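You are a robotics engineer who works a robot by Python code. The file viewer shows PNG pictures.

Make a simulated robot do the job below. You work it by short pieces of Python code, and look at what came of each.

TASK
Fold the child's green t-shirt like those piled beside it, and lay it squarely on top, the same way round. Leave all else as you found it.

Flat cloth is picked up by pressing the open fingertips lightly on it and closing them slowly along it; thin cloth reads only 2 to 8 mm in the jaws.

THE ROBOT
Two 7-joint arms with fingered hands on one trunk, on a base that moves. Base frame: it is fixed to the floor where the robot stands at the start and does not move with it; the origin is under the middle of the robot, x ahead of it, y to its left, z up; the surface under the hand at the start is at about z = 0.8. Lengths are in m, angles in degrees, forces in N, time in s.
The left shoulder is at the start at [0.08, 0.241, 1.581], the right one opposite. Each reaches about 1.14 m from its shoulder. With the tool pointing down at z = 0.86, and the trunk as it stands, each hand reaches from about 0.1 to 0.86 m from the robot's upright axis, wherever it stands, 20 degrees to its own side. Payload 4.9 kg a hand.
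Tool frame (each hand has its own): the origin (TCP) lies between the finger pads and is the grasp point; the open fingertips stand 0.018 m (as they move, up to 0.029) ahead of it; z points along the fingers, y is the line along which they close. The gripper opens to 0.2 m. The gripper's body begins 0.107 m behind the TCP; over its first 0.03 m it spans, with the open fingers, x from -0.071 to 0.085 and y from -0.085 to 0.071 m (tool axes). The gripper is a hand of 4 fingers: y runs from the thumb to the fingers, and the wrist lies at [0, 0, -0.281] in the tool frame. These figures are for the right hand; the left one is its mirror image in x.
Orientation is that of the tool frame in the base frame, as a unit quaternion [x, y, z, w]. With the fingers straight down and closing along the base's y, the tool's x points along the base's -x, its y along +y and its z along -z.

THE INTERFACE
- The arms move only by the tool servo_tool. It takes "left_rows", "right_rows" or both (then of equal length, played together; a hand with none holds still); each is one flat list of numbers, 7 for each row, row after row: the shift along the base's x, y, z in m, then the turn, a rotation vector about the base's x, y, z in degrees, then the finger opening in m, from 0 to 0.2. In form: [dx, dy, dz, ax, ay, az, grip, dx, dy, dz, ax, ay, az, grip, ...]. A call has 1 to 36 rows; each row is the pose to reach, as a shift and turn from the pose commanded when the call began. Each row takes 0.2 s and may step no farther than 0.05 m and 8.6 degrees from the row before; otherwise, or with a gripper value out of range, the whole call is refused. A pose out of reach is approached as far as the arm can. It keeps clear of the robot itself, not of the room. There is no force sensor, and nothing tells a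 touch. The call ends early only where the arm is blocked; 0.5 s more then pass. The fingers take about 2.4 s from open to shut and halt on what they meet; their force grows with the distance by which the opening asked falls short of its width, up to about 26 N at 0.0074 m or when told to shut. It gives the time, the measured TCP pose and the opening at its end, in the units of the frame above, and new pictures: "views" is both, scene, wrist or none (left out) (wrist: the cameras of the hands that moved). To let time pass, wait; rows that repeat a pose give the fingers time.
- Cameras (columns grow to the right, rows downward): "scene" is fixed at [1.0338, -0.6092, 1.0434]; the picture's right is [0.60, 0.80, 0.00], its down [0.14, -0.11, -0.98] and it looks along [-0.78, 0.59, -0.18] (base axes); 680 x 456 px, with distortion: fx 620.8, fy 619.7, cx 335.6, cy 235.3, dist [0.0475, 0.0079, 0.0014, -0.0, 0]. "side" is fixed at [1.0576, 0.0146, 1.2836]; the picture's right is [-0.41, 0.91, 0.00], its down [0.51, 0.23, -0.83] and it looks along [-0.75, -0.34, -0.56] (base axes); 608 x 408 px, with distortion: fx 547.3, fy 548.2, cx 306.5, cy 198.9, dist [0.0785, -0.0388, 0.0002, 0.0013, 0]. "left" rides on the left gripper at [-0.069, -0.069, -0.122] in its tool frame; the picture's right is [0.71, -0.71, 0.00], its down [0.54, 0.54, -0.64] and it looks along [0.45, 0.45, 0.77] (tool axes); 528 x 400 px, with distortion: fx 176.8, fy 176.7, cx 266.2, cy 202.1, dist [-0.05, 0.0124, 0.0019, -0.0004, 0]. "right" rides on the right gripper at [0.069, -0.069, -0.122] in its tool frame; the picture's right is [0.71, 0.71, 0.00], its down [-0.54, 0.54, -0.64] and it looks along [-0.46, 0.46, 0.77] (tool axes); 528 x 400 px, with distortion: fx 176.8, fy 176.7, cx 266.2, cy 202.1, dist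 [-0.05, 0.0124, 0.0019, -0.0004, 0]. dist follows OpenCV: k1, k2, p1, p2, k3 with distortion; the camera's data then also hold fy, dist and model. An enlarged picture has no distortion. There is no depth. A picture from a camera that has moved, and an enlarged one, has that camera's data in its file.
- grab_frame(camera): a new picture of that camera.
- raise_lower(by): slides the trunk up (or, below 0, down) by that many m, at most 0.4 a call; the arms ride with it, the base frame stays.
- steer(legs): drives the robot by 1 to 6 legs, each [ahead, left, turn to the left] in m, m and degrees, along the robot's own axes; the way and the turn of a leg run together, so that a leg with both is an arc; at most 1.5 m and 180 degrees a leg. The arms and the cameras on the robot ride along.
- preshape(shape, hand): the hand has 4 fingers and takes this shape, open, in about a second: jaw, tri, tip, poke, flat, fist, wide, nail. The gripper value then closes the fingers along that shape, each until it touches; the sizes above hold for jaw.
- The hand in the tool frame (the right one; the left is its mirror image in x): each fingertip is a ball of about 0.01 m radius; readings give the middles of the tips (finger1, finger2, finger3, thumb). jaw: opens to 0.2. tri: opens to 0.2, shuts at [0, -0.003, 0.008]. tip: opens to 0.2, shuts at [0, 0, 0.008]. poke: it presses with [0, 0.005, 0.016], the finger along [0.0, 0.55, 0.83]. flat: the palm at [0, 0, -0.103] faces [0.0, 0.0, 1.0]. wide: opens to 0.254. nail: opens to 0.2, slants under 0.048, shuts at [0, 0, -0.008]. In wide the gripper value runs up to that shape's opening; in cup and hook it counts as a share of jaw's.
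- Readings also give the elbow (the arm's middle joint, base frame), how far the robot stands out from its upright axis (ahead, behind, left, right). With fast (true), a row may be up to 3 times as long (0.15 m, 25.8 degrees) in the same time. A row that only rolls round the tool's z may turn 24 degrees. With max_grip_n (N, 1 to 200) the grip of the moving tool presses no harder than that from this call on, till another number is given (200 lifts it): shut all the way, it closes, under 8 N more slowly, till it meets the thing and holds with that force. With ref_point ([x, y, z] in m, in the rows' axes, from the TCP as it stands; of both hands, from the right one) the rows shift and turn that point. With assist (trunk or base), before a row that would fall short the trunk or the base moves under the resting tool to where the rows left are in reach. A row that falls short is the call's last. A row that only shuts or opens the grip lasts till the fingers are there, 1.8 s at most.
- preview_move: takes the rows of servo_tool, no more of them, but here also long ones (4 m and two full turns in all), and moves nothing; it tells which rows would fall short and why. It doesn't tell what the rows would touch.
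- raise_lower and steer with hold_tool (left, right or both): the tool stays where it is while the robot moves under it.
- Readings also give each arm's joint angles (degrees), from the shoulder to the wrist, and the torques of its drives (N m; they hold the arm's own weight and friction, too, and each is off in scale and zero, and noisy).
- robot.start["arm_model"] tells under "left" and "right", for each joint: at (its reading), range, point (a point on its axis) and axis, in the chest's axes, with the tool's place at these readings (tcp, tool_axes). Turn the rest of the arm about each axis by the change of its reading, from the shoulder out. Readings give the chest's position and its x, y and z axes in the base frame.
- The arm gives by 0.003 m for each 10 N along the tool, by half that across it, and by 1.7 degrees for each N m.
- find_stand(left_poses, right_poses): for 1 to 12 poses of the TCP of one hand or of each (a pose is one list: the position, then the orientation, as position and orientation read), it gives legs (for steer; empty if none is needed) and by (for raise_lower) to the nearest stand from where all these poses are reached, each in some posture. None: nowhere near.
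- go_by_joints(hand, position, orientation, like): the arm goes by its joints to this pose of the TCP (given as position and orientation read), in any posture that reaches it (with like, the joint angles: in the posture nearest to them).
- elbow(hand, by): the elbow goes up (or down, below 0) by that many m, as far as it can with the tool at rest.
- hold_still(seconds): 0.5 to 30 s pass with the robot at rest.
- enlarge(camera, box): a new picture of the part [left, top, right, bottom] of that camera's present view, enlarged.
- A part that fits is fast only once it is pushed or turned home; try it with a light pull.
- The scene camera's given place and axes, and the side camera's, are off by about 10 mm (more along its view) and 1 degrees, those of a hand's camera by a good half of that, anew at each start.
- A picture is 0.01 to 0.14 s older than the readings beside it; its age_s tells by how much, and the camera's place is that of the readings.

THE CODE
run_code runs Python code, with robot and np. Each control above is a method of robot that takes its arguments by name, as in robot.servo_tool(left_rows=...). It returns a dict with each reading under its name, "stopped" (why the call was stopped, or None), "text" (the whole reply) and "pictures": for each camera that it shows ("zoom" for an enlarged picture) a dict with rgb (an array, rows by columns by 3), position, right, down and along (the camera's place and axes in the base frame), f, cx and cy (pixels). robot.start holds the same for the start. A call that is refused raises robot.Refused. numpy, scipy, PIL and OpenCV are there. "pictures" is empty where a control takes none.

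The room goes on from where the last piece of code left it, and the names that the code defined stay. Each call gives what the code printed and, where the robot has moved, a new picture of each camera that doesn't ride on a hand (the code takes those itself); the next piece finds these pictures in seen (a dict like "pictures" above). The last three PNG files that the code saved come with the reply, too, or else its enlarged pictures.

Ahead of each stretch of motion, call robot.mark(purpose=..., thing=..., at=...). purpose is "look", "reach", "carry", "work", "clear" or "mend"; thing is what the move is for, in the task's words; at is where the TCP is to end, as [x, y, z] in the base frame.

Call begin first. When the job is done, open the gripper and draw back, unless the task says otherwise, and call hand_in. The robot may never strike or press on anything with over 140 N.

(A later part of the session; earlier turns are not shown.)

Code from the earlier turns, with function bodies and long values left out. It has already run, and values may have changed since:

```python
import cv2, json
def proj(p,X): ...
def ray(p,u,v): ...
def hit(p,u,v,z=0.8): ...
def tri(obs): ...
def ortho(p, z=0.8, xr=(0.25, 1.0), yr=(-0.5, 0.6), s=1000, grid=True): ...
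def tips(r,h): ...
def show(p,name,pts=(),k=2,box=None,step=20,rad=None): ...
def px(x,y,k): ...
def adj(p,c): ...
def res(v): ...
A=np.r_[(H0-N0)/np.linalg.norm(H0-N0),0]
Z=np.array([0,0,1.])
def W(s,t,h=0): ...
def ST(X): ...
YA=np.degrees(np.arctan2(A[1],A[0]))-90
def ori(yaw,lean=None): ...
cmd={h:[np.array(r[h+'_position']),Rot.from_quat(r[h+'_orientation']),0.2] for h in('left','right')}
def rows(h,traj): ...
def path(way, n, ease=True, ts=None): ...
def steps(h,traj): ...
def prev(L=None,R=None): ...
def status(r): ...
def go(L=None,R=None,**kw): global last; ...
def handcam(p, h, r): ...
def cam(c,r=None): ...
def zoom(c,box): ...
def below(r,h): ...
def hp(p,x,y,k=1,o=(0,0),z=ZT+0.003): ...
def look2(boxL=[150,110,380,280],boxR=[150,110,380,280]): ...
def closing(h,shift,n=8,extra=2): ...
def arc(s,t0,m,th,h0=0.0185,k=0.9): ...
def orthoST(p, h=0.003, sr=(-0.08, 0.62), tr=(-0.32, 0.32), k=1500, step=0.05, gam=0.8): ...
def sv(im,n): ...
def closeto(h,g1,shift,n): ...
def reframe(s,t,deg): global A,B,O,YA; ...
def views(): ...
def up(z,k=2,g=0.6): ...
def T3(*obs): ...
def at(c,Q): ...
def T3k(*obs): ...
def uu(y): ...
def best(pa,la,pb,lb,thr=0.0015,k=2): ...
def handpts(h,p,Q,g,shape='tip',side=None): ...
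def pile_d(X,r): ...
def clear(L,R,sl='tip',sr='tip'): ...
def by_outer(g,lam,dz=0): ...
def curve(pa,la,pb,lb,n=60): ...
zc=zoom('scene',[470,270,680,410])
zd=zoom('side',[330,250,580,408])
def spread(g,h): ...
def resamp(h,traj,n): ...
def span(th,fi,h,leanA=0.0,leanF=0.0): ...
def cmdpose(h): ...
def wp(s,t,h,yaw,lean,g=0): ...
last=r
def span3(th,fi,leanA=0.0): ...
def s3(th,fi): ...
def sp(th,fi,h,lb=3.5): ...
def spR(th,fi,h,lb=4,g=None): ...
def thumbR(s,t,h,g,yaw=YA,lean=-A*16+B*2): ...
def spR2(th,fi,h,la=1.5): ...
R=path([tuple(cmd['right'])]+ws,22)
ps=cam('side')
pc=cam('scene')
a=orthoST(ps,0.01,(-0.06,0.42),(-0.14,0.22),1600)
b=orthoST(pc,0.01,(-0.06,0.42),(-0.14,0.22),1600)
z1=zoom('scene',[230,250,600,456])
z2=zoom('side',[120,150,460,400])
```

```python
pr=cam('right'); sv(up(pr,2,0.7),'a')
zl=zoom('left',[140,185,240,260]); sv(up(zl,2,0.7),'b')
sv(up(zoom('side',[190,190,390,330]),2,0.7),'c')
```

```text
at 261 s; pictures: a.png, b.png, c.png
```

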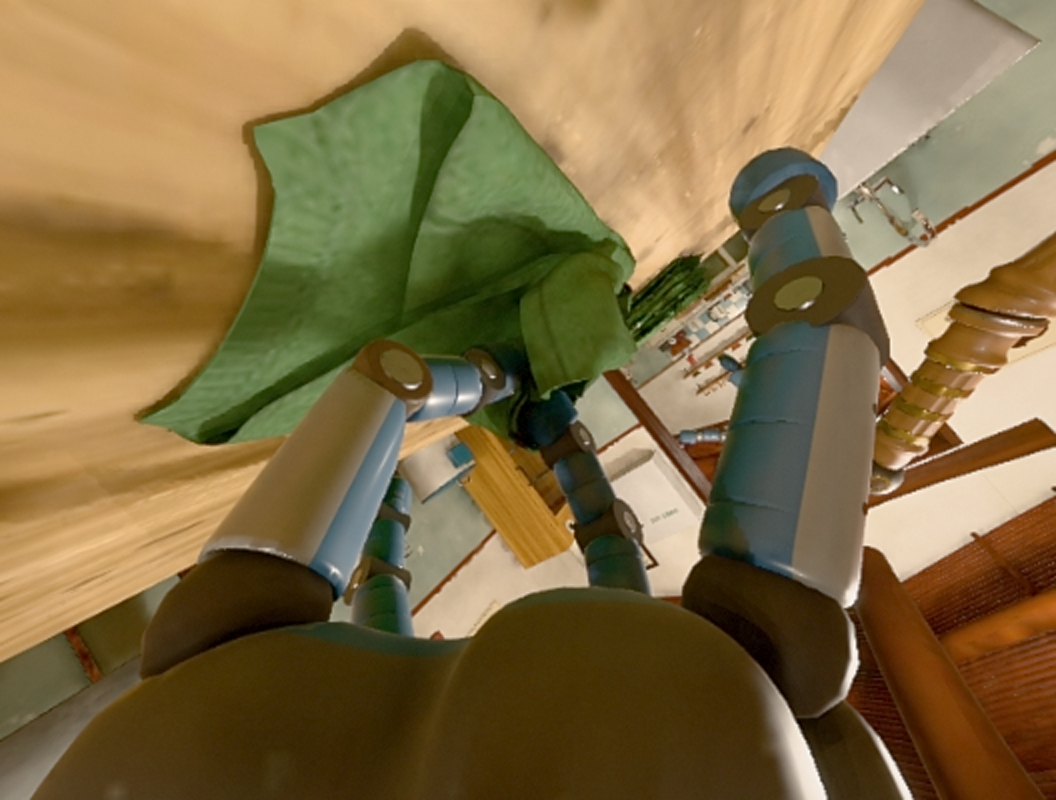

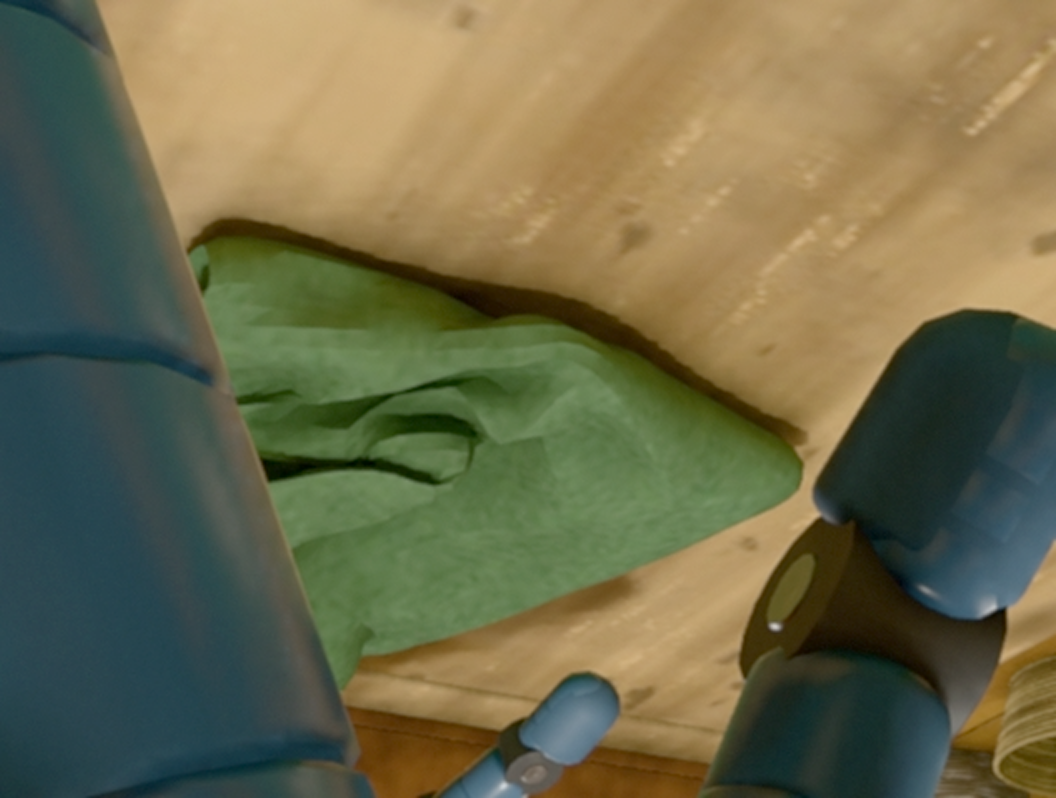

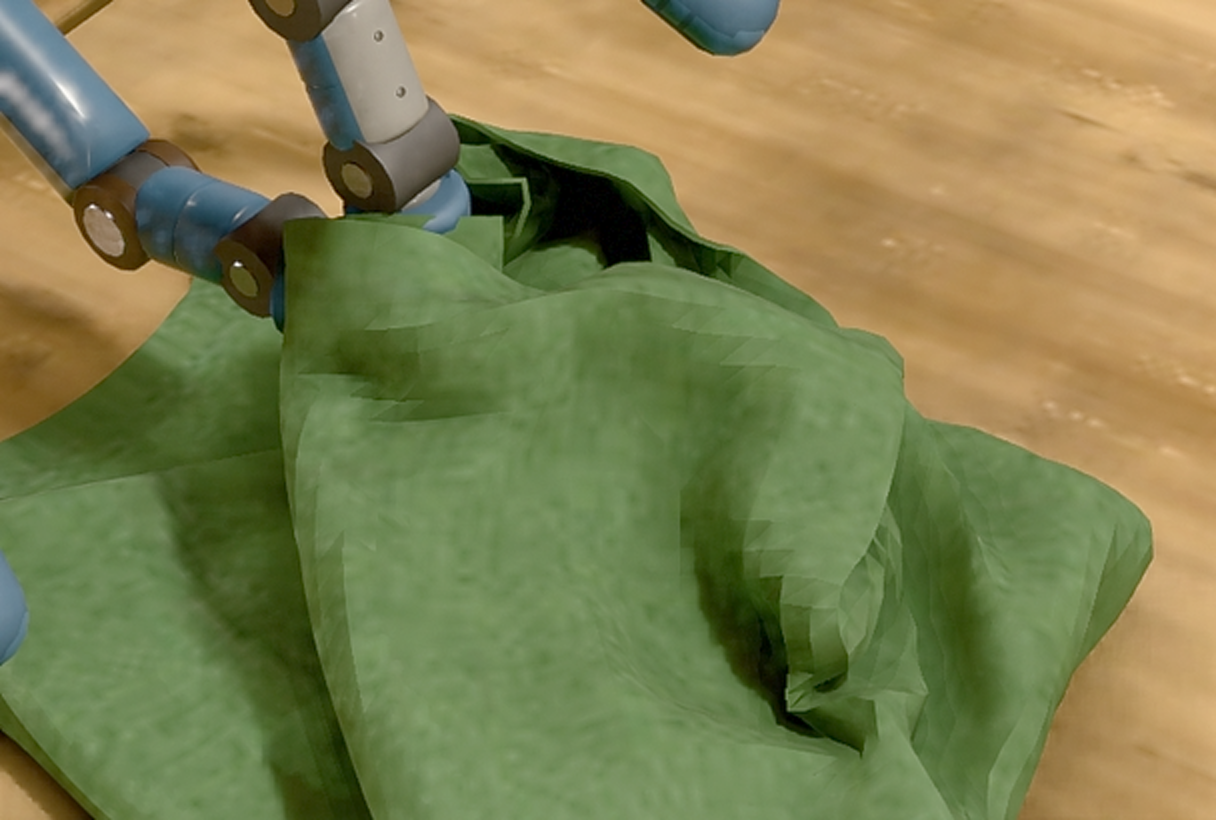

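```python
p,Q,g=cmd['right']; print(ST(p), Q.as_matrix().round(2))
w=[cmd['right'],wp(0.078,0.026,0.056,YA-3,-A*48,0.0)]
R1=path(w,4)
p1,Q1,_=R1[-1]
yv=Q1.apply([0,1,0]); zv=Q1.apply([0,0,1])
R2=[(p1,Q1,0.02),(p1-A*0.003,Q1,0.03),(p1-A*0.01+Z*0.002,Q1,0.038),(p1-A*0.022+Z*0.008,Q1,0.044),(p1-A*0.038+Z*0.02,Q1,0.05),(p1-A*0.05+Z*0.035,Q1,0.055),(p1-A*0.058+Z*0.048,Q1,0.06)]
RR=R1+R2
print(steps('right',RR)); o=clear(None,RR); prev(None,RR)
```

```text
[0.09344678 0.024      0.07458861] [[-0.98  0.16  0.15]
 [ 0.22  0.55  0.8 ]
 [ 0.04  0.82 -0.57]]
(np.float64(0.02), np.float64(2.1))
hands [466, 472, 478, 482, 476, 475, 479, 487, 498, 506, 510]
pile [121, 121, 121, 121, 121, 121, 121, 121, 121, 121, 121]
lowL [171, 171, 171, 171, 171, 171, 171, 171, 171, 171, 171]
lowR [38, 35, 32, 30, 24, 21, 21, 25, 35, 49, 60]
every row is in reach
right fingertips at the last pose, as now bent (base frame): [[0.485, -0.308, 0.905], [0.598, -0.331, 0.909], [0.71, -0.36, 0.897], [0.595, -0.341, 0.893]]
at 261 s; pictures: scene, side
```

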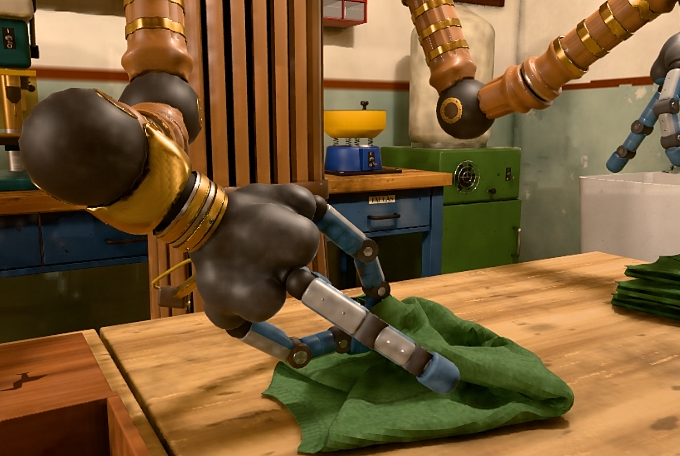

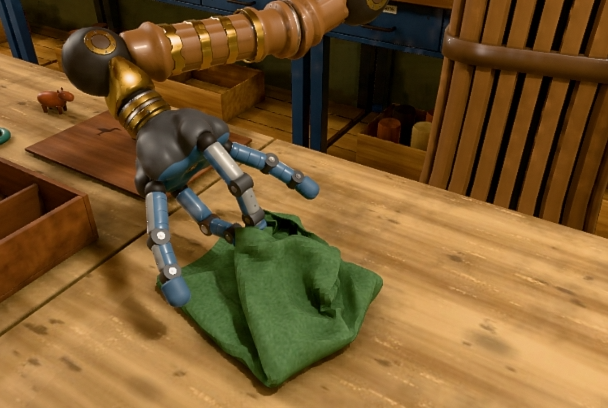

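```python
go(None,R1)
robot.mark(purpose='clear',thing="green t-shirt (hem)",at=[float(x) for x in R2[-1][0]])
go(None,R2)
def look(sr=(-0.06,0.32),tr=(-0.12,0.20),h=0.015):
    global ps,pc,zc,zd
    ps=cam('side'); pc=cam('scene')
    zc=zoom('scene',[240,280,600,456]); zd=zoom('side',[140,200,420,400])
    sv(np.vstack([cv2.resize(up(zc,2,0.7),(1200,587)),cv2.resize(up(zd,2,0.7),(1200,857))[40:]]),'a')
look()
pr=cam('right'); sv(up(pr,2,0.7),'b')
sv(orthoST(zd,0.015,(-0.06,0.32),(-0.12,0.20),2400),'c')
```

```text
t 261.8 stopped None
left [0.6555 0.2878 1.0026] st [ 0.6407 -0.034   0.203 ] err [-2.1 -0.  -4.7] ang 0.3 gap 0.0901
  tips [[-0.1445, 0.0003, -0.0112], [0.0002, 0.0544, 0.008], [0.1459, 0.0, -0.0138], [0.0008, -0.0546, 0.0079]] tipz [0.1794 0.203  0.251  0.1879]
  q [17.6, 15.8, -8.0, 109.4, 16.0, -113.8, -102.6] tq [-1.22, 22.16, 0.33, 9.61, 0.43, -0.25, 0.03] elb [0.2357, 0.2832, 1.073]
right [ 0.6068 -0.2803  0.8567] st [0.0736 0.0254 0.0571] err [-0.3  1.6 -4.3] ang 0.2 gap 0.0128
  tips [[0.1141, -0.0003, 0.0051], [0.0003, 0.0084, 0.0031], [-0.1161, -0.0008, 0.0055], [0.0, -0.011, 0.0058]] tipz [0.0579 0.0613 0.0484 0.0451]
  q [16.2, 11.3, 12.9, 82.8, 44.8, -105.9, -96.5] tq [0.22, 24.12, 1.18, 15.97, 1.55, -0.43, -0.04] elb [0.1994, -0.2838, 1.0599]
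t 264.2 stopped None
left [0.6556 0.2877 1.0026] st [ 0.6406 -0.0339  0.203 ] err [-2.  -0.1 -4.7] ang 0.3 gap 0.0901
  tips [[-0.1445, 0.0003, -0.0112], [0.0002, 0.0544, 0.008], [0.1459, 0.0, -0.0138], [0.0008, -0.0546, 0.0079]] tipz [0.1794 0.203  0.251  0.1879]
  q [17.6, 15.8, -8.0, 109.4, 16.0, -113.9, -102.6] tq [-1.56, 22.5, 0.4, 9.62, 0.38, -0.33, 0.03] elb [0.2363, 0.2838, 1.0717]
right [ 0.5973 -0.3385  0.9043] st [0.0147 0.027  0.1047] err [ 1.1  0.4 -4.7] ang 0.2 gap 0.0587
  tips [[0.1457, -0.0005, -0.0133], [0.0003, 0.039, 0.0079], [-0.1455, -0.0003, -0.0126], [-0.0003, -0.0399, 0.0071]] tipz [0.1188 0.1283 0.1074 0.0704]
  q [18.4, 14.4, 17.8, 85.9, 43.5, -115.0, -97.2] tq [0.04, 24.76, 0.74, 15.22, 1.59, -0.43, -0.01] elb [0.2173, -0.2999, 1.0636]
at 264 s; pictures: scene, side, a.png, b.png, c.png
```

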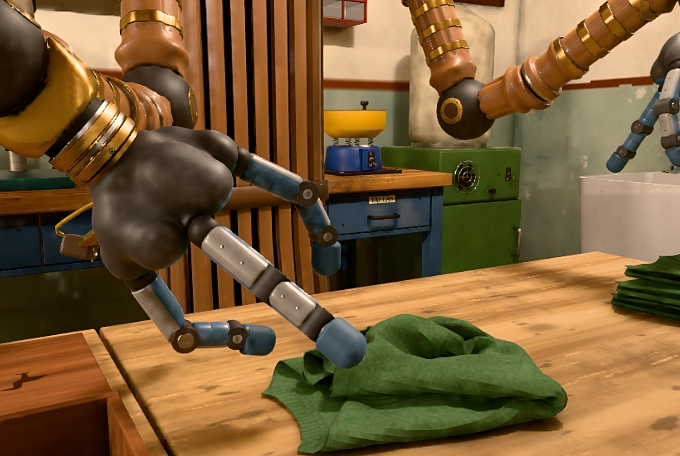

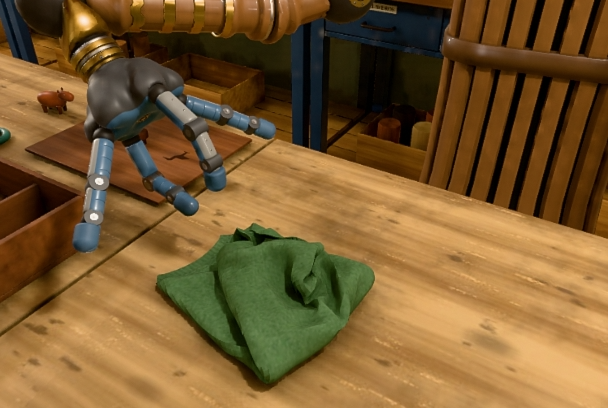

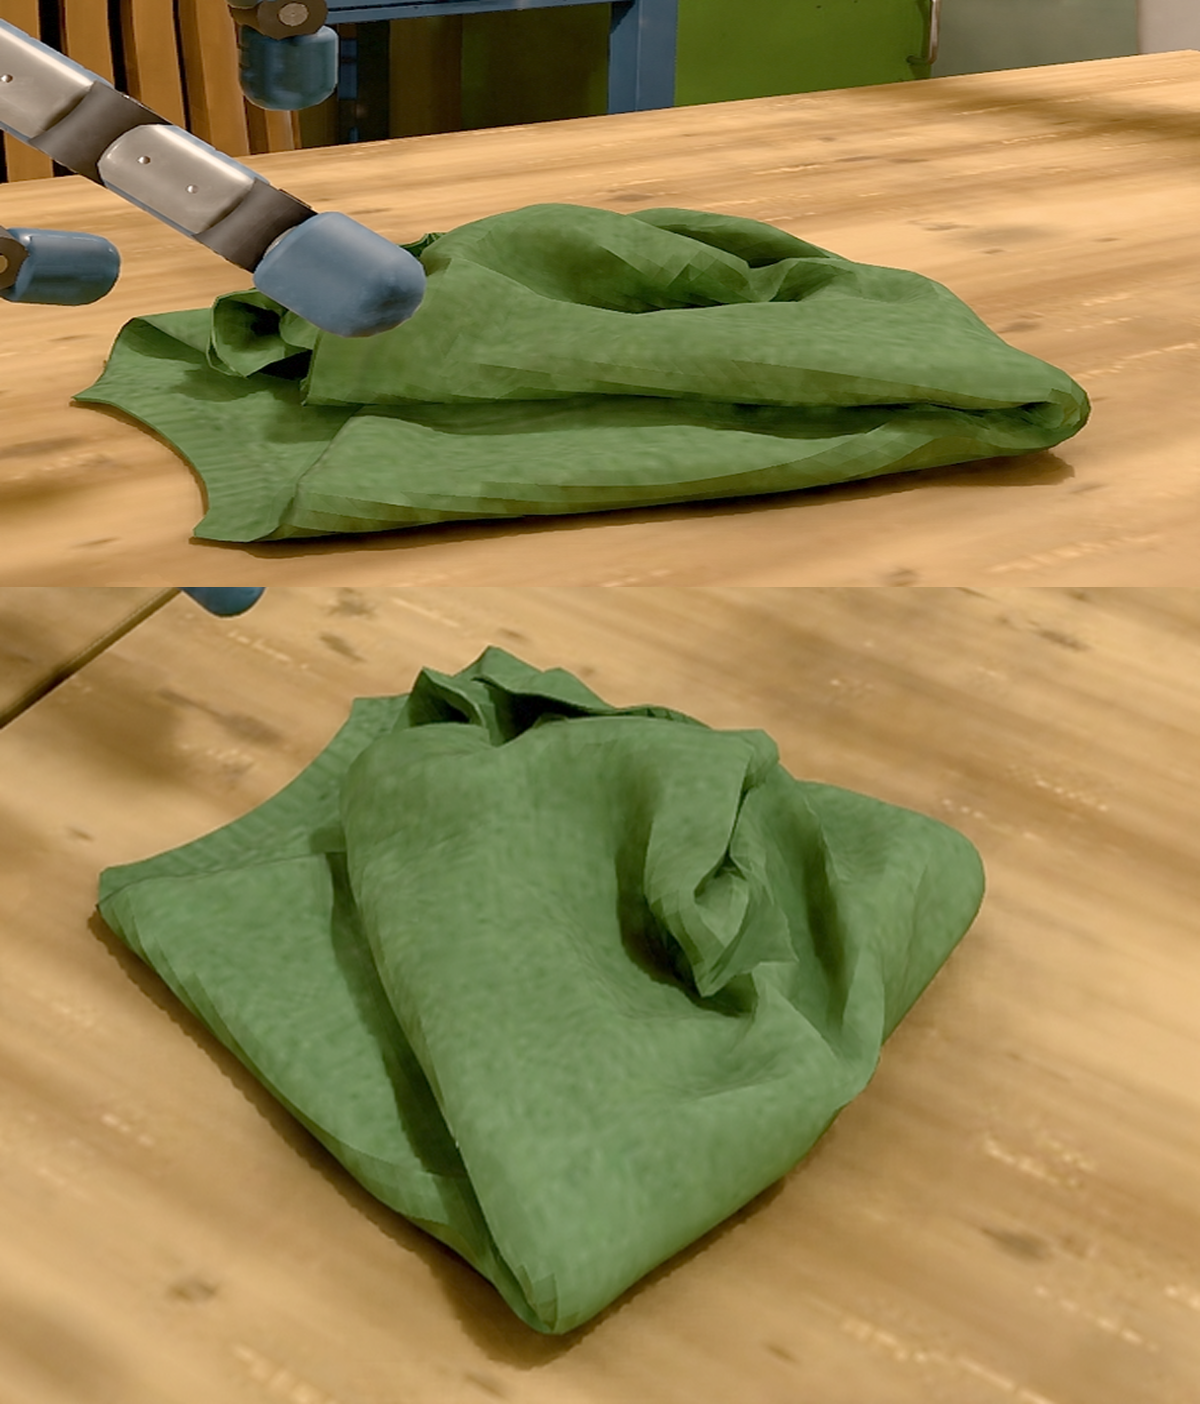

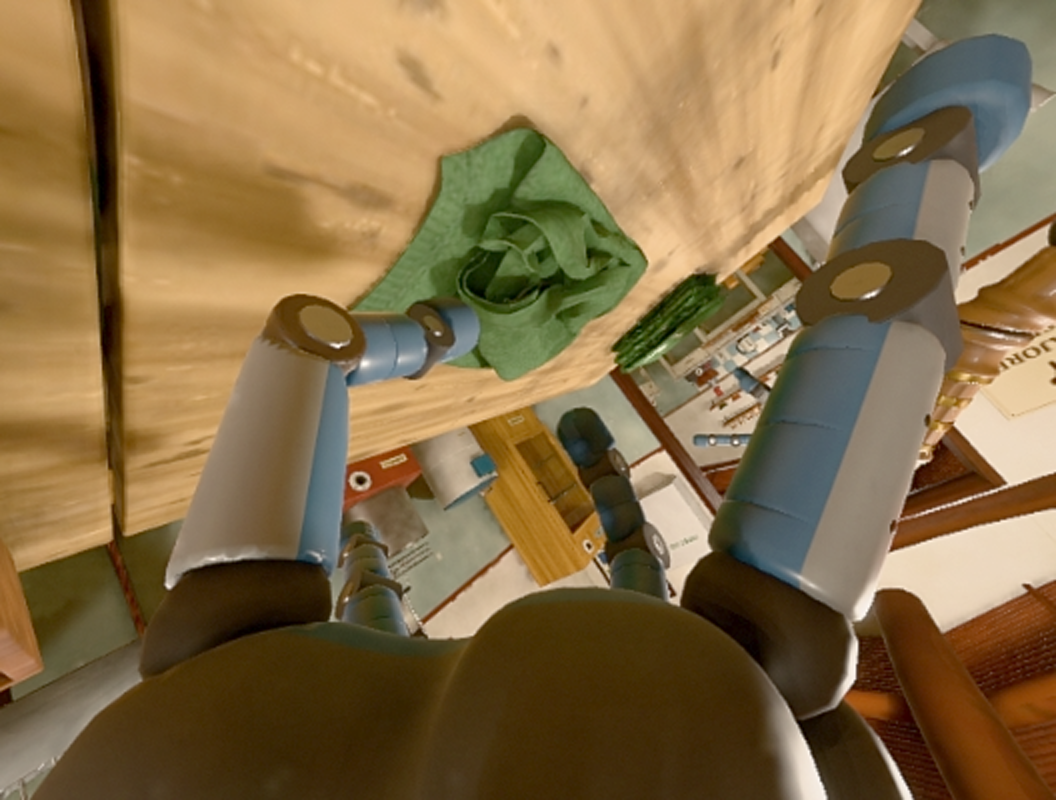

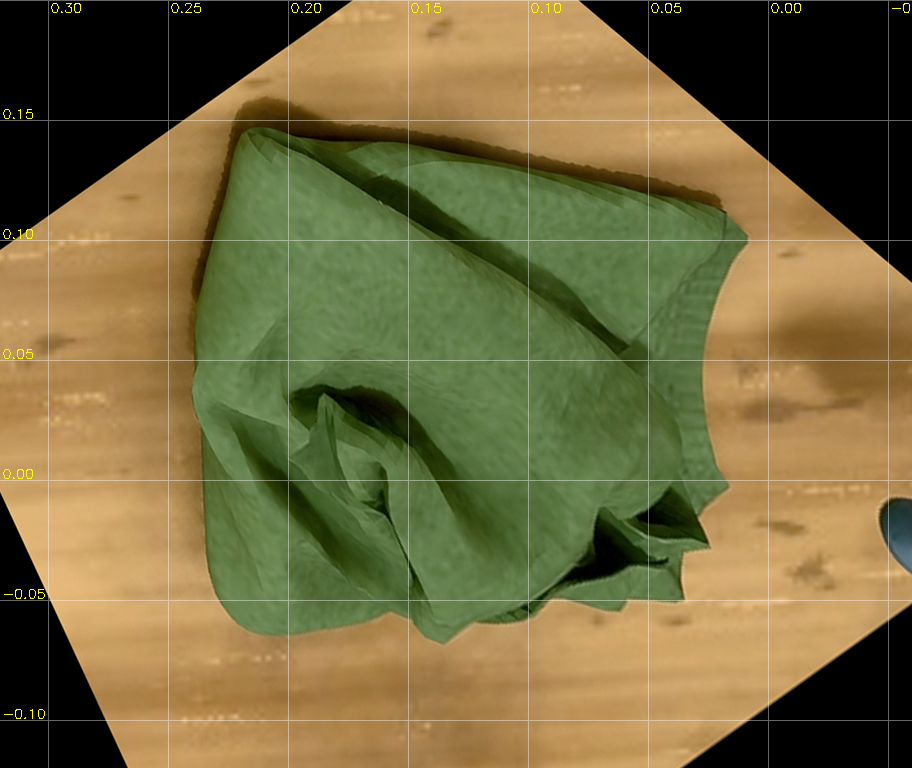

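```python
zr=zoom('right',[205,85,325,195]); sv(up(zr,2.4,0.6),'a')
zs2=zoom('side',[200,215,340,315]); sv(up(zs2,2,0.6),'b')
zc2=zoom('scene',[280,300,480,400]); sv(up(zc2,2,0.6),'c')
print(zr['rgb'].shape,zs2['rgb'].shape,zc2['rgb'].shape, ST(zr['position']))
```

```text
(399, 528, 3) (410, 608, 3) (455, 680, 3) [-0.11508811 -0.04942493  0.14021575]
at 264 s; pictures: a.png, b.png, c.png
```

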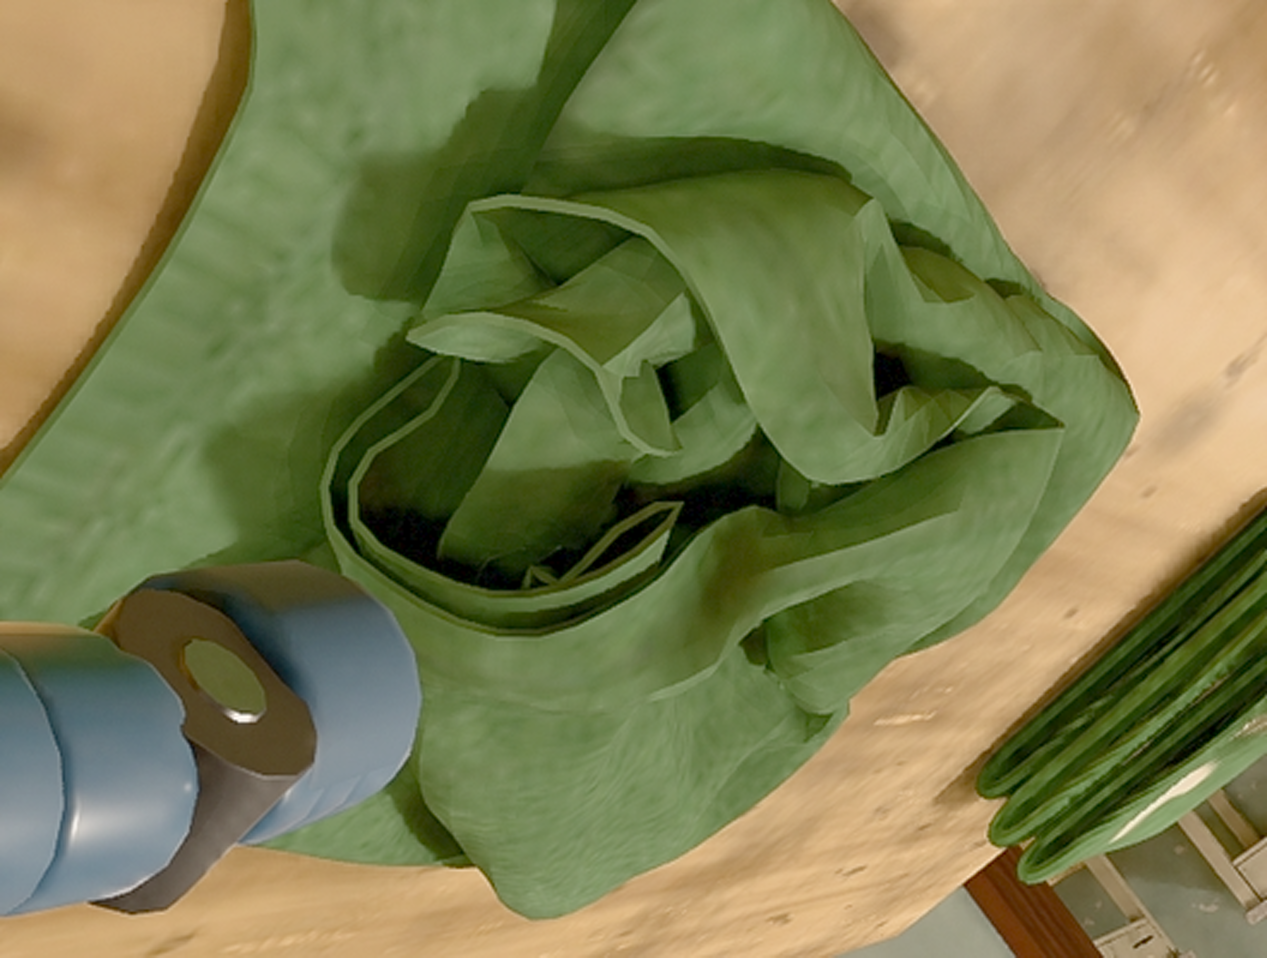

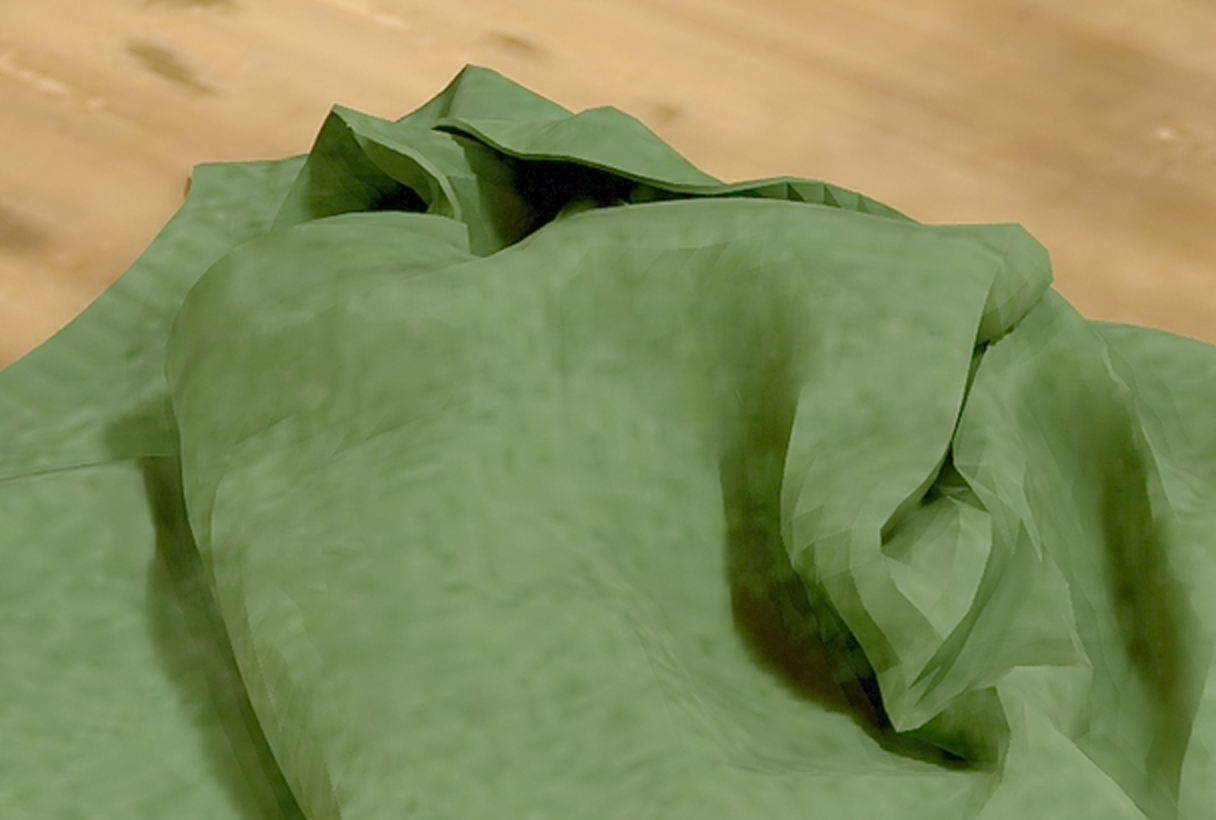

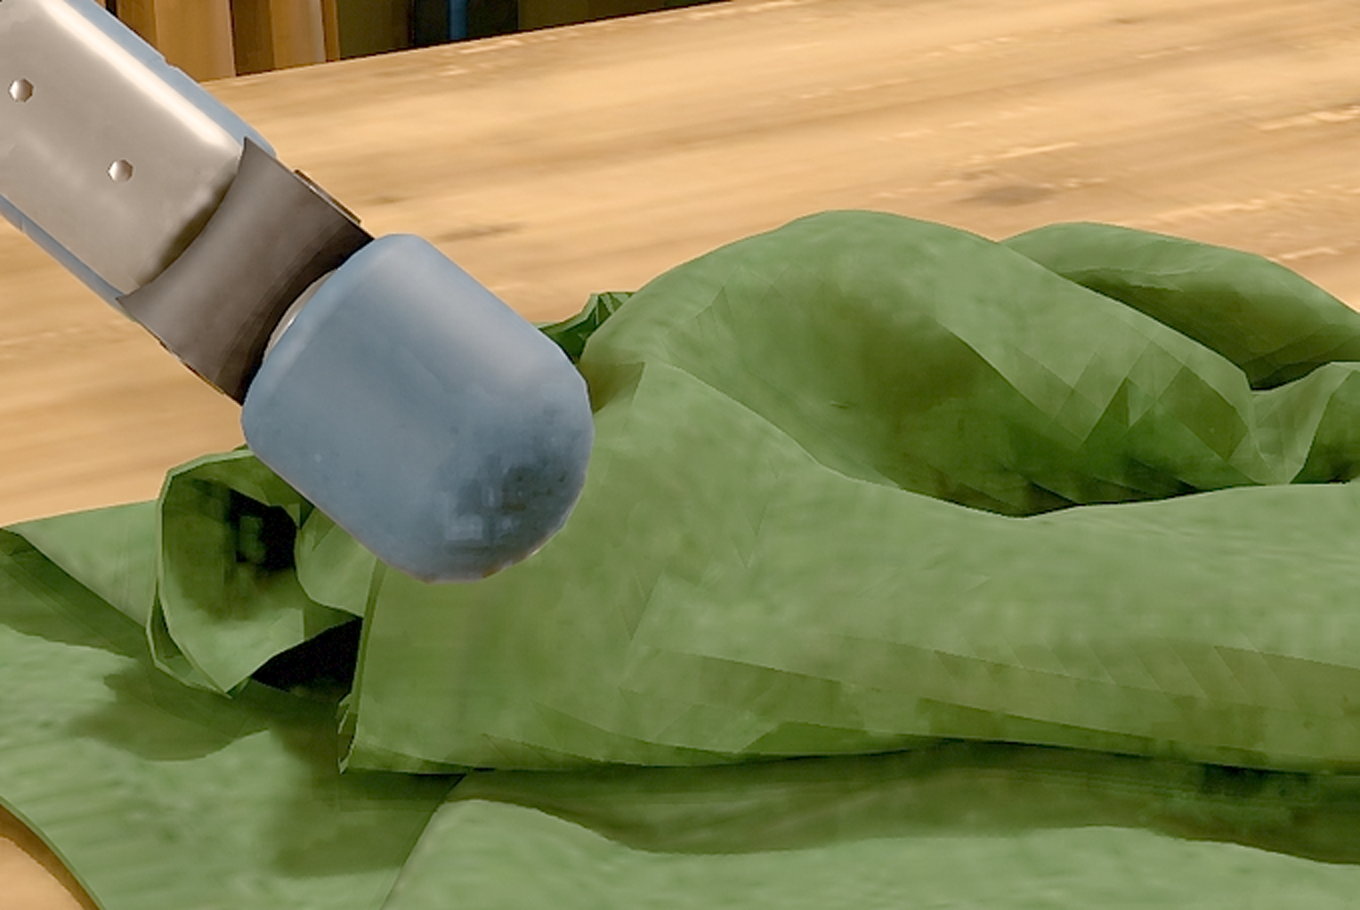

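```python
def virt(p,target,f=2200,w=1200,h=800,upv=Z,gam=0.6):
    c=np.array(p['position']); al=target-c; al/=np.linalg.norm(al); r=np.cross(al,upv); r/=np.linalg.norm(r); d=np.cross(al,r)
    U,V=np.meshgrid(np.arange(w)-w/2,np.arange(h)-h/2)
    X=c+al+U[...,None]/f*r+V[...,None]/f*d
    u,v=proj(p,X)
    im=cv2.remap(p['rgb'],u.astype('f4'),v.astype('f4'),cv2.INTER_CUBIC)
    q=dict(position=c,along=al,right=r,down=d,f=f,cx=w/2,cy=h/2,rgb=im)
    return q,(255*(im/255.)**gam).astype('u1')
vq,im=virt(zr,W(0.07,0.02,0.04),1900); sv(im,'a')
for nm,o in dict(nearC=((zr,470,205,2.4),(zs2,468,65,2)),nearSeam=((zr,410,340,2.4),(zs2,335,105,2)),notch=((zr,1060,430,2.4),(zs2,1020,225,2)),
   farLow=((zr,460,357,2.4),(zc2,343,770,2)),farLow2=((zr,325,485,2.4),(zc2,343,770,2)),bk=((zr,680,505,2.4),(zs2,468,225,2)),n2=((zr,875,200,2.4),(zs2,610,107,2)),n3=((zr,650,232,2.4),(zs2,440,125,2)),
   ns=((zr,410,340,2.4),(zc2,228,692,2)),nc=((zr,470,205,2.4),(zc2,228,692,2)),nc2=((zr,470,205,2.4),(zc2,165,475,2)),ns2=((zr,410,340,2.4),(zc2,160,660,2))).items():
    print(nm,T3k(*o))
```

```text
nearC (array([ 0.0434, -0.0189,  0.0272]), [0.0162, 0.0162])
nearSeam (array([ 0.0373, -0.0004,  0.032 ]), [0.0106, 0.0106])
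notch (array([ 0.1594, -0.0314,  0.0493]), [0.0008, 0.0008])
farLow (array([0.0622, 0.0175, 0.007 ]), [0.0057, 0.0057])
farLow2 (array([0.0501, 0.0389, 0.0154]), [0.0025, 0.0025])
bk (array([0.0858, 0.0095, 0.0421]), [0.0005, 0.0005])
n2 (array([ 0.0791, -0.0355,  0.035 ]), [0.001, 0.001])
n3 (array([ 0.0555, -0.0176,  0.0299]), [0.0016, 0.0016])
ns (array([0.0449, 0.014 , 0.0166]), [0.002, 0.002])
nc (array([ 0.0511, -0.0012,  0.0081]), [0.0008, 0.0008])
nc2 (array([ 0.0386, -0.0073,  0.0306]), [0.0091, 0.0091])
ns2 (array([0.0367, 0.011 , 0.022 ]), [0.0025, 0.0025])
at 264 s; pictures: a.png
```

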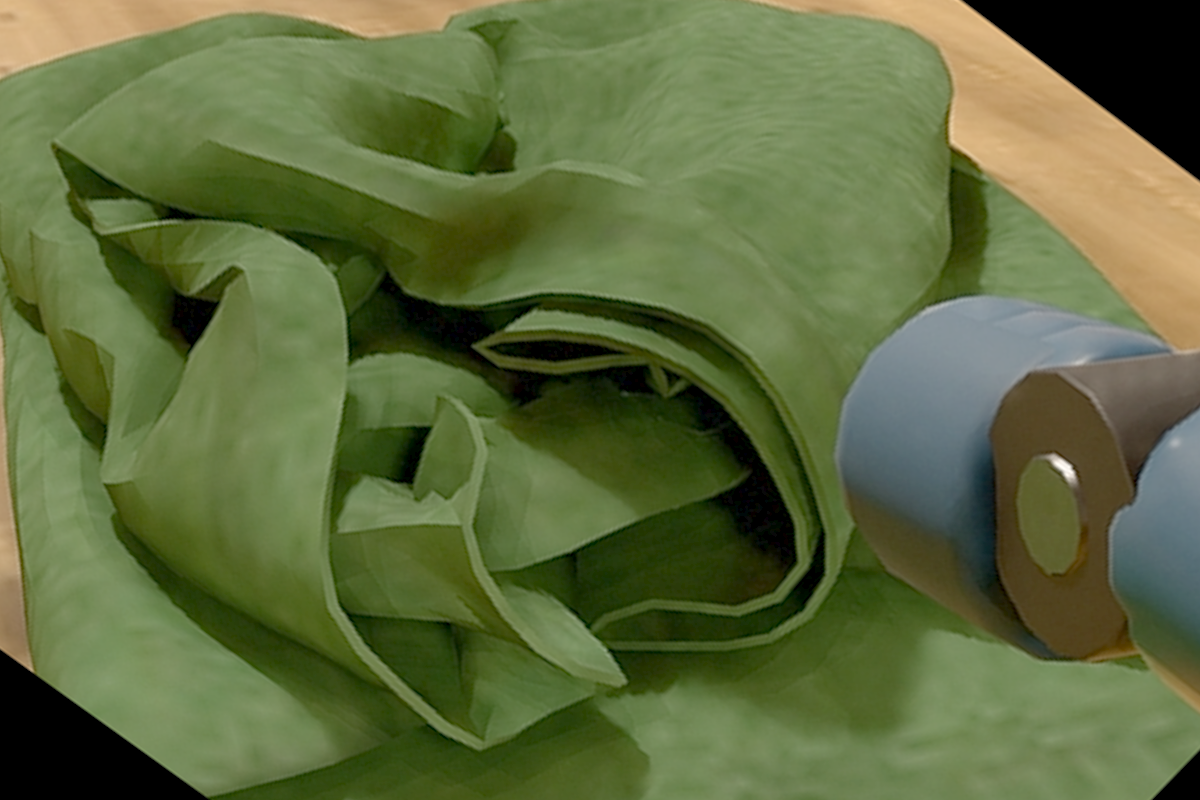

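```python
def ray_s(p,u,v,s):
    d=p['along']+(u-p['cx'])/p['f']*p['right']+(v-p['cy'])/p['f']*p['down']
    c=ST(p['position']); k=(s-c[0])/(d@A); return ST(p['position']+k*d).round(4)
for s in (0.05,0.06,0.07): print(s,ray_s(vq,690,490,s),ray_s(vq,825,540,s),ray_s(vq,690,645,s),ray_s(vq,690,310,s),'near',ray_s(vq,390,560,s))
def th(s,t,h,yaw,lean,g,sign=-1):
    # pose that puts the thumb (sign -1) or finger (+1) tip centre at s,t,h
    Q=ori(yaw,lean); return (W(s,t,h)-Q.apply([0,sign*(0.01+g/2),0.008]),Q,g)
print(ST(tips(last,'right')[3]), ST(cmd['right'][0]+cmd['right'][1].apply([0,-0.04,0.008])))
```

```text
0.05 [0.05  0.023 0.038] [0.05   0.0399 0.0281] [0.05   0.0234 0.0176] [0.05   0.0225 0.0595] near [ 0.05   -0.0107  0.0364]
0.06 [0.06   0.0273 0.0318] [0.06   0.0453 0.0213] [0.06   0.0278 0.0102] [0.06   0.0268 0.0546] near [ 0.06   -0.0084  0.0301]
0.07 [0.07   0.0317 0.0256] [0.07   0.0507 0.0145] [0.07   0.0323 0.0028] [0.07   0.0312 0.0497] near [ 0.07   -0.0061  0.0238]
[-0.00678981  0.02517721  0.07035875] [-0.00672854  0.02390656  0.07431495]
at 264 s; pictures: none, as the robot has not moved
```

```python
yw=YA-8; ln=-uu(8)*45
w=[cmd['right'],th(0.030,0.020,0.047,yw,ln,0.06),th(0.058,0.026,0.037,yw,ln,0.06),th(0.083,0.035,0.035,yw,ln,0.06)]
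R1=path(w,8)
w2=[R1[-1],th(0.083,0.06,0.040,yw,ln,0.06),th(0.075,0.104,0.042,yw,ln,0.06)]
R2=path(w2,7)
print(steps('right',R1+R2)); o=clear(None,R1+R2); prev(None,R1+R2)
```

```text
(np.float64(0.0165), np.float64(2.2))
hands [504, 495, 484, 472, 459, 447, 436, 429, 429, 431, 434, 438, 443, 448, 452]
pile [121, 121, 121, 121, 121, 121, 121, 121, 121, 121, 121, 121, 121, 121, 121]
lowL [171, 171, 171, 171, 171, 171, 171, 171, 171, 171, 171, 171, 171, 171, 171]
lowR [54, 46, 38, 31, 25, 22, 21, 21, 23, 25, 26, 27, 28, 28, 28]
every row is in reach
right fingertips at the last pose, as now bent (base frame): [[0.55, -0.233, 0.881], [0.702, -0.241, 0.893], [0.827, -0.328, 0.881], [0.684, -0.293, 0.838]]
at 264 s; pictures: scene, side
```

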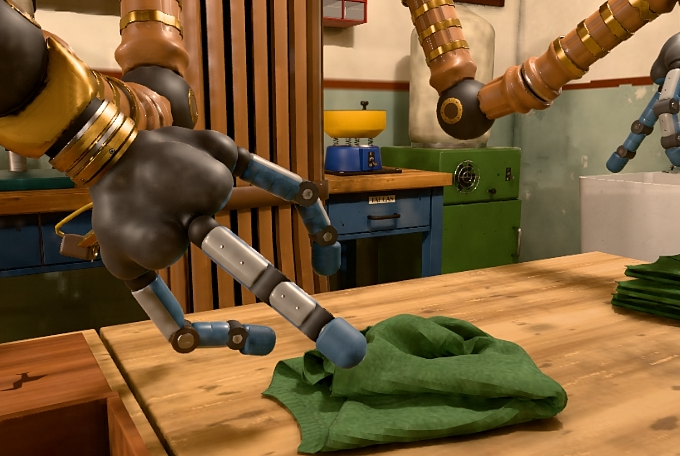

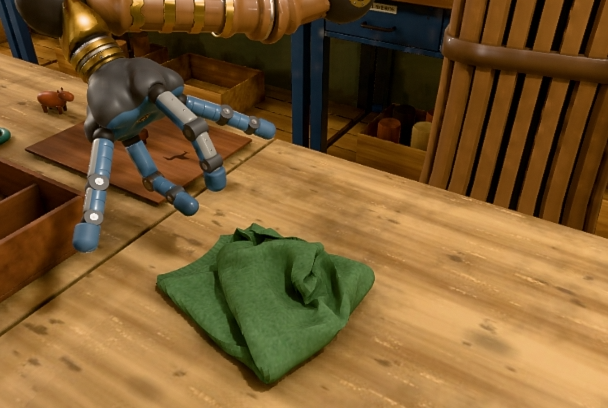

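```python
robot.mark(purpose='reach',thing="green t-shirt (far corner of the hem)",at=[float(x) for x in R1[-1][0]])
go(None,R1)
print(ST(tips(last,'right')[3]))
look()
zr=zoom('right',[180,70,370,230]); vq,im=virt(zr,W(0.08,0.02,0.04),1100); sv(im,'b')
```

```text
t 266.2 stopped None
left [0.6555 0.288  1.0026] st [ 0.6409 -0.034   0.203 ] err [-2.1  0.2 -4.7] ang 0.3 gap 0.0901
  tips [[-0.1445, 0.0003, -0.0112], [0.0002, 0.0544, 0.008], [0.1459, 0.0, -0.0138], [0.0008, -0.0546, 0.0079]] tipz [0.1794 0.203  0.251  0.1879]
  q [17.6, 15.8, -8.0, 109.4, 16.0, -113.9, -102.6] tq [-1.19, 22.01, 0.47, 9.47, 0.47, -0.31, -0.01] elb [0.2363, 0.2838, 1.0717]
right [ 0.625  -0.2532  0.864 ] st [0.1036 0.0381 0.0644] err [-0.3 -1.7 -4.5] ang 0.3 gap 0.059
  tips [[0.1457, -0.0005, -0.0133], [-0.0003, 0.0398, 0.0086], [-0.1455, -0.0003, -0.0126], [-0.0003, -0.0399, 0.0071]] tipz [0.0729 0.0864 0.0737 0.0312]
  q [10.3, 7.9, 13.9, 89.7, 43.4, -98.7, -88.8] tq [-0.82, 20.53, 1.33, 16.57, 1.73, 0.05, -0.02] elb [0.1762, -0.2683, 1.0517]
[0.08054046 0.03526849 0.03122772]
at 266 s; pictures: scene, side, a.png, b.png
```

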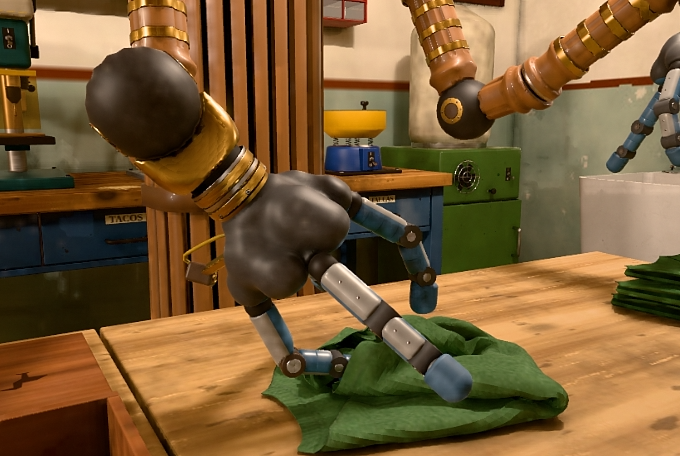

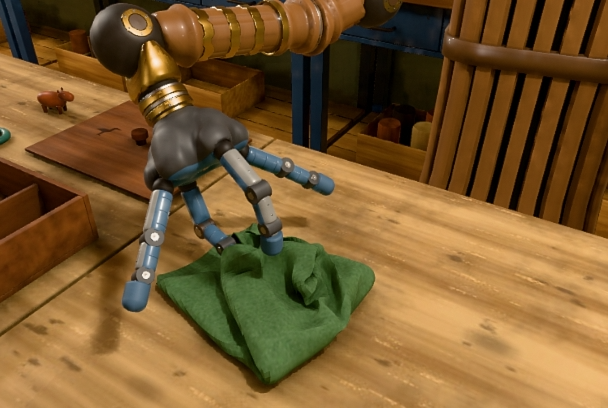

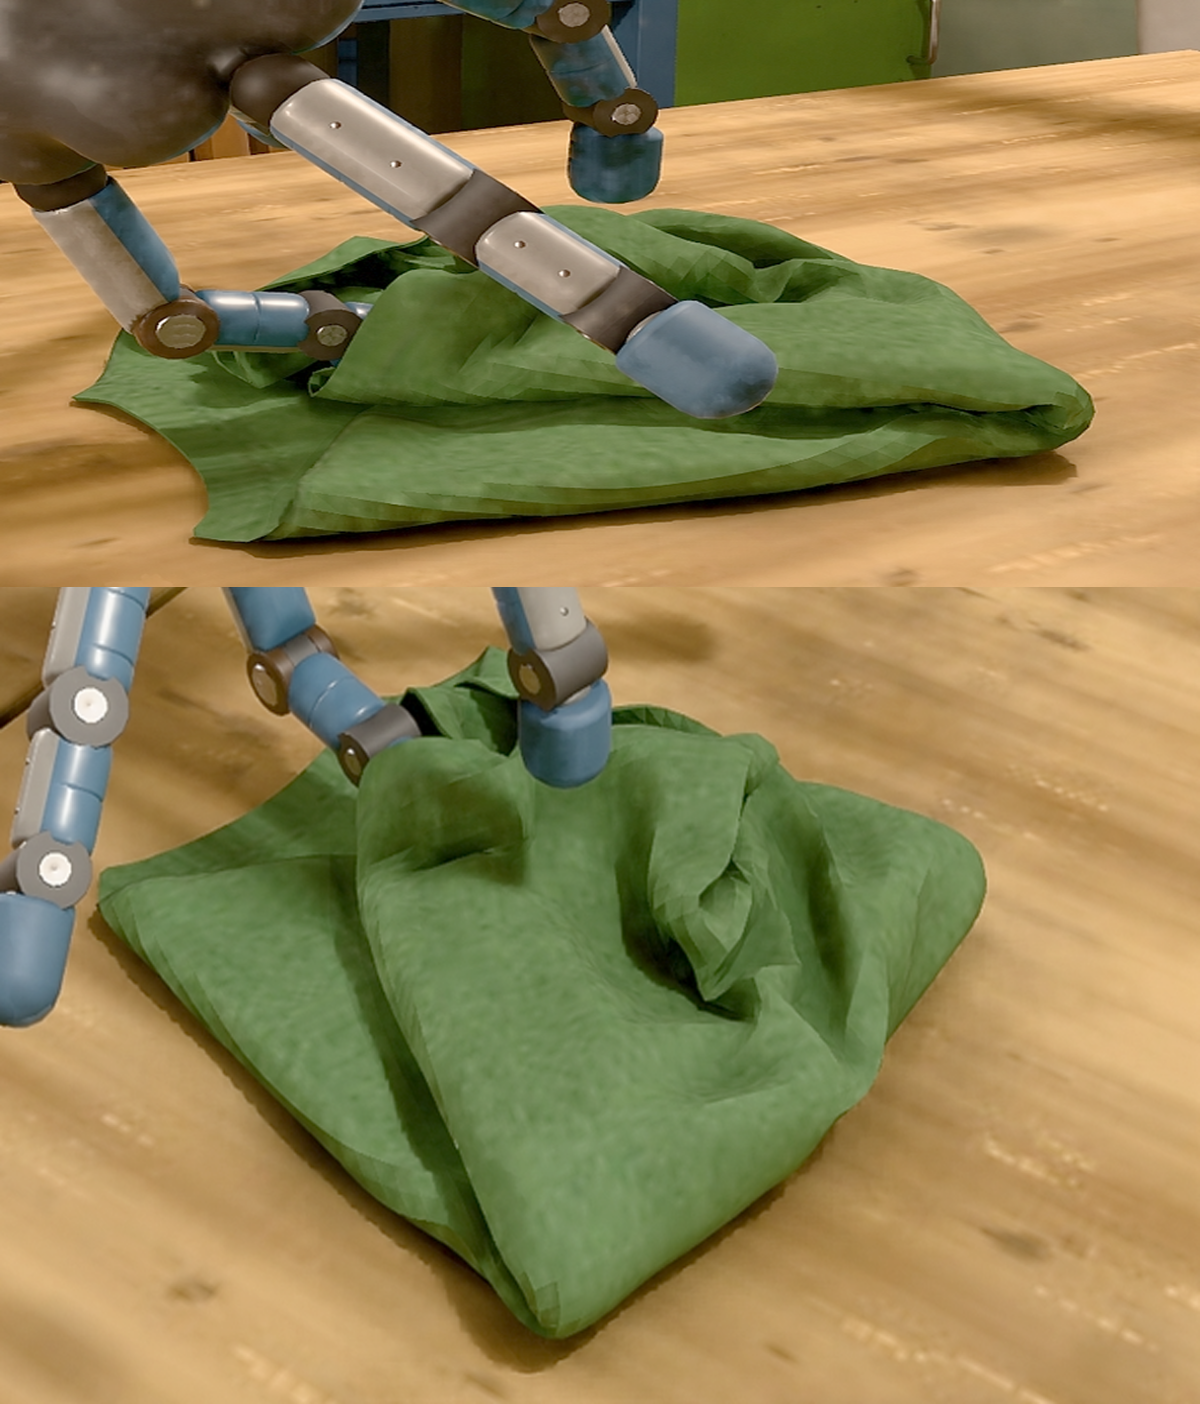

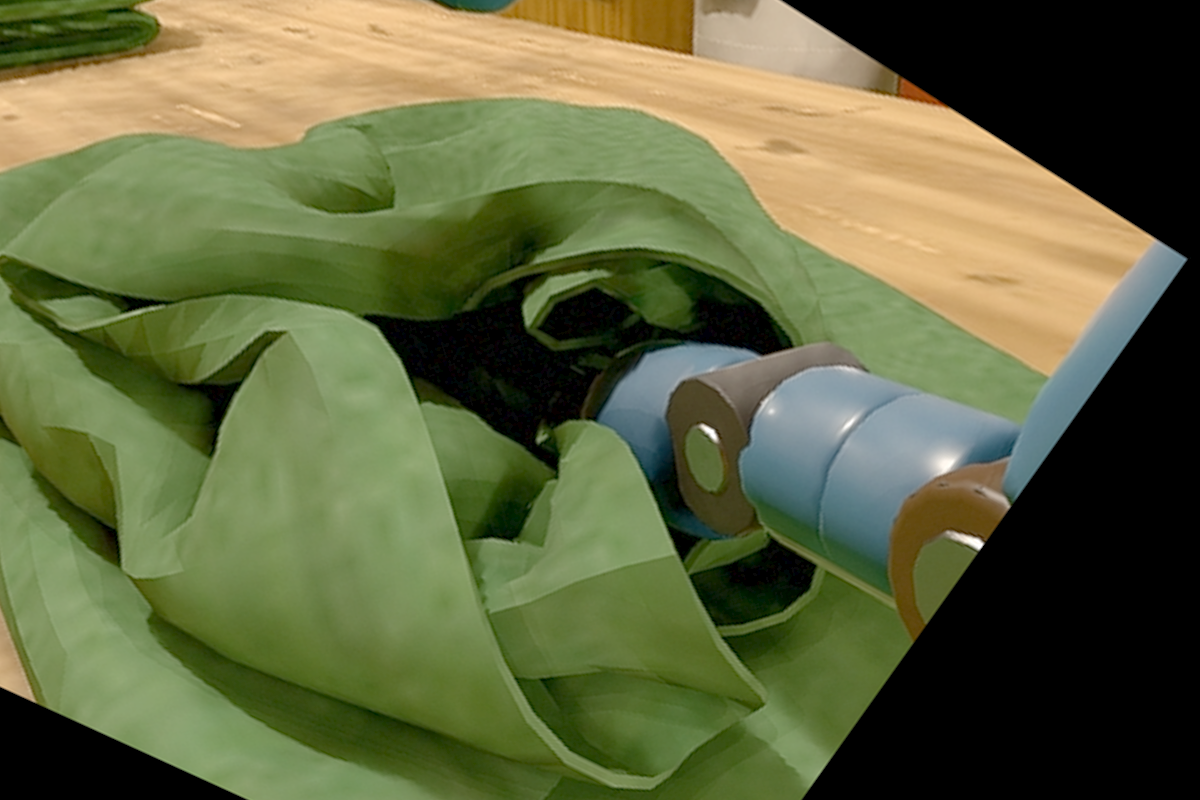

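```python
w2=[cmd['right'],th(0.087,0.06,0.039,yw,ln,0.06),th(0.078,0.104,0.041,yw,ln,0.06)]
R2=path(w2,8)
robot.mark(purpose='work',thing="green t-shirt (spread the hem)",at=[float(x) for x in R2[-1][0]])
go(None,R2)
print(ST(tips(last,'right')[3]))
look()
zr=zoom('right',[180,40,400,230]); vq,im=virt(zr,W(0.09,0.045,0.03),800); sv(im,'b')
sv(orthoST(zd,0.02,(-0.06,0.32),(-0.12,0.20),2400),'c')
```

```text
t 268.1 stopped None
left [0.6556 0.2879 1.0025] st [ 0.6408 -0.0339  0.2029] err [-2.   0.1 -4.8] ang 0.3 gap 0.0901
  tips [[-0.1445, 0.0003, -0.0112], [0.0002, 0.0544, 0.008], [0.1459, 0.0, -0.0138], [0.0008, -0.0546, 0.0079]] tipz [0.1793 0.2029 0.2509 0.1878]
  q [17.6, 15.8, -8.0, 109.5, 16.0, -113.9, -102.6] tq [-1.24, 21.9, 0.42, 9.86, 0.42, -0.34, 0.05] elb [0.2354, 0.2829, 1.0741]
right [ 0.6925 -0.2694  0.8705] st [0.1005 0.1075 0.0709] err [ 0.3  0.  -4. ] ang 0.2 gap 0.059
  tips [[0.1457, -0.0005, -0.0133], [-0.0003, 0.0398, 0.0086], [-0.1455, -0.0003, -0.0126], [-0.0003, -0.0399, 0.0071]] tipz [0.0797 0.0929 0.0799 0.0377]
  q [11.7, 17.3, 13.5, 78.3, 41.3, -97.6, -90.8] tq [-0.23, 25.87, 0.47, 16.47, 1.55, -0.04, -0.04] elb [0.2463, -0.2833, 1.0747]
[0.07742467 0.10457024 0.0376916 ]
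at 269 s; pictures: scene, side, a.png, b.png, c.png
```

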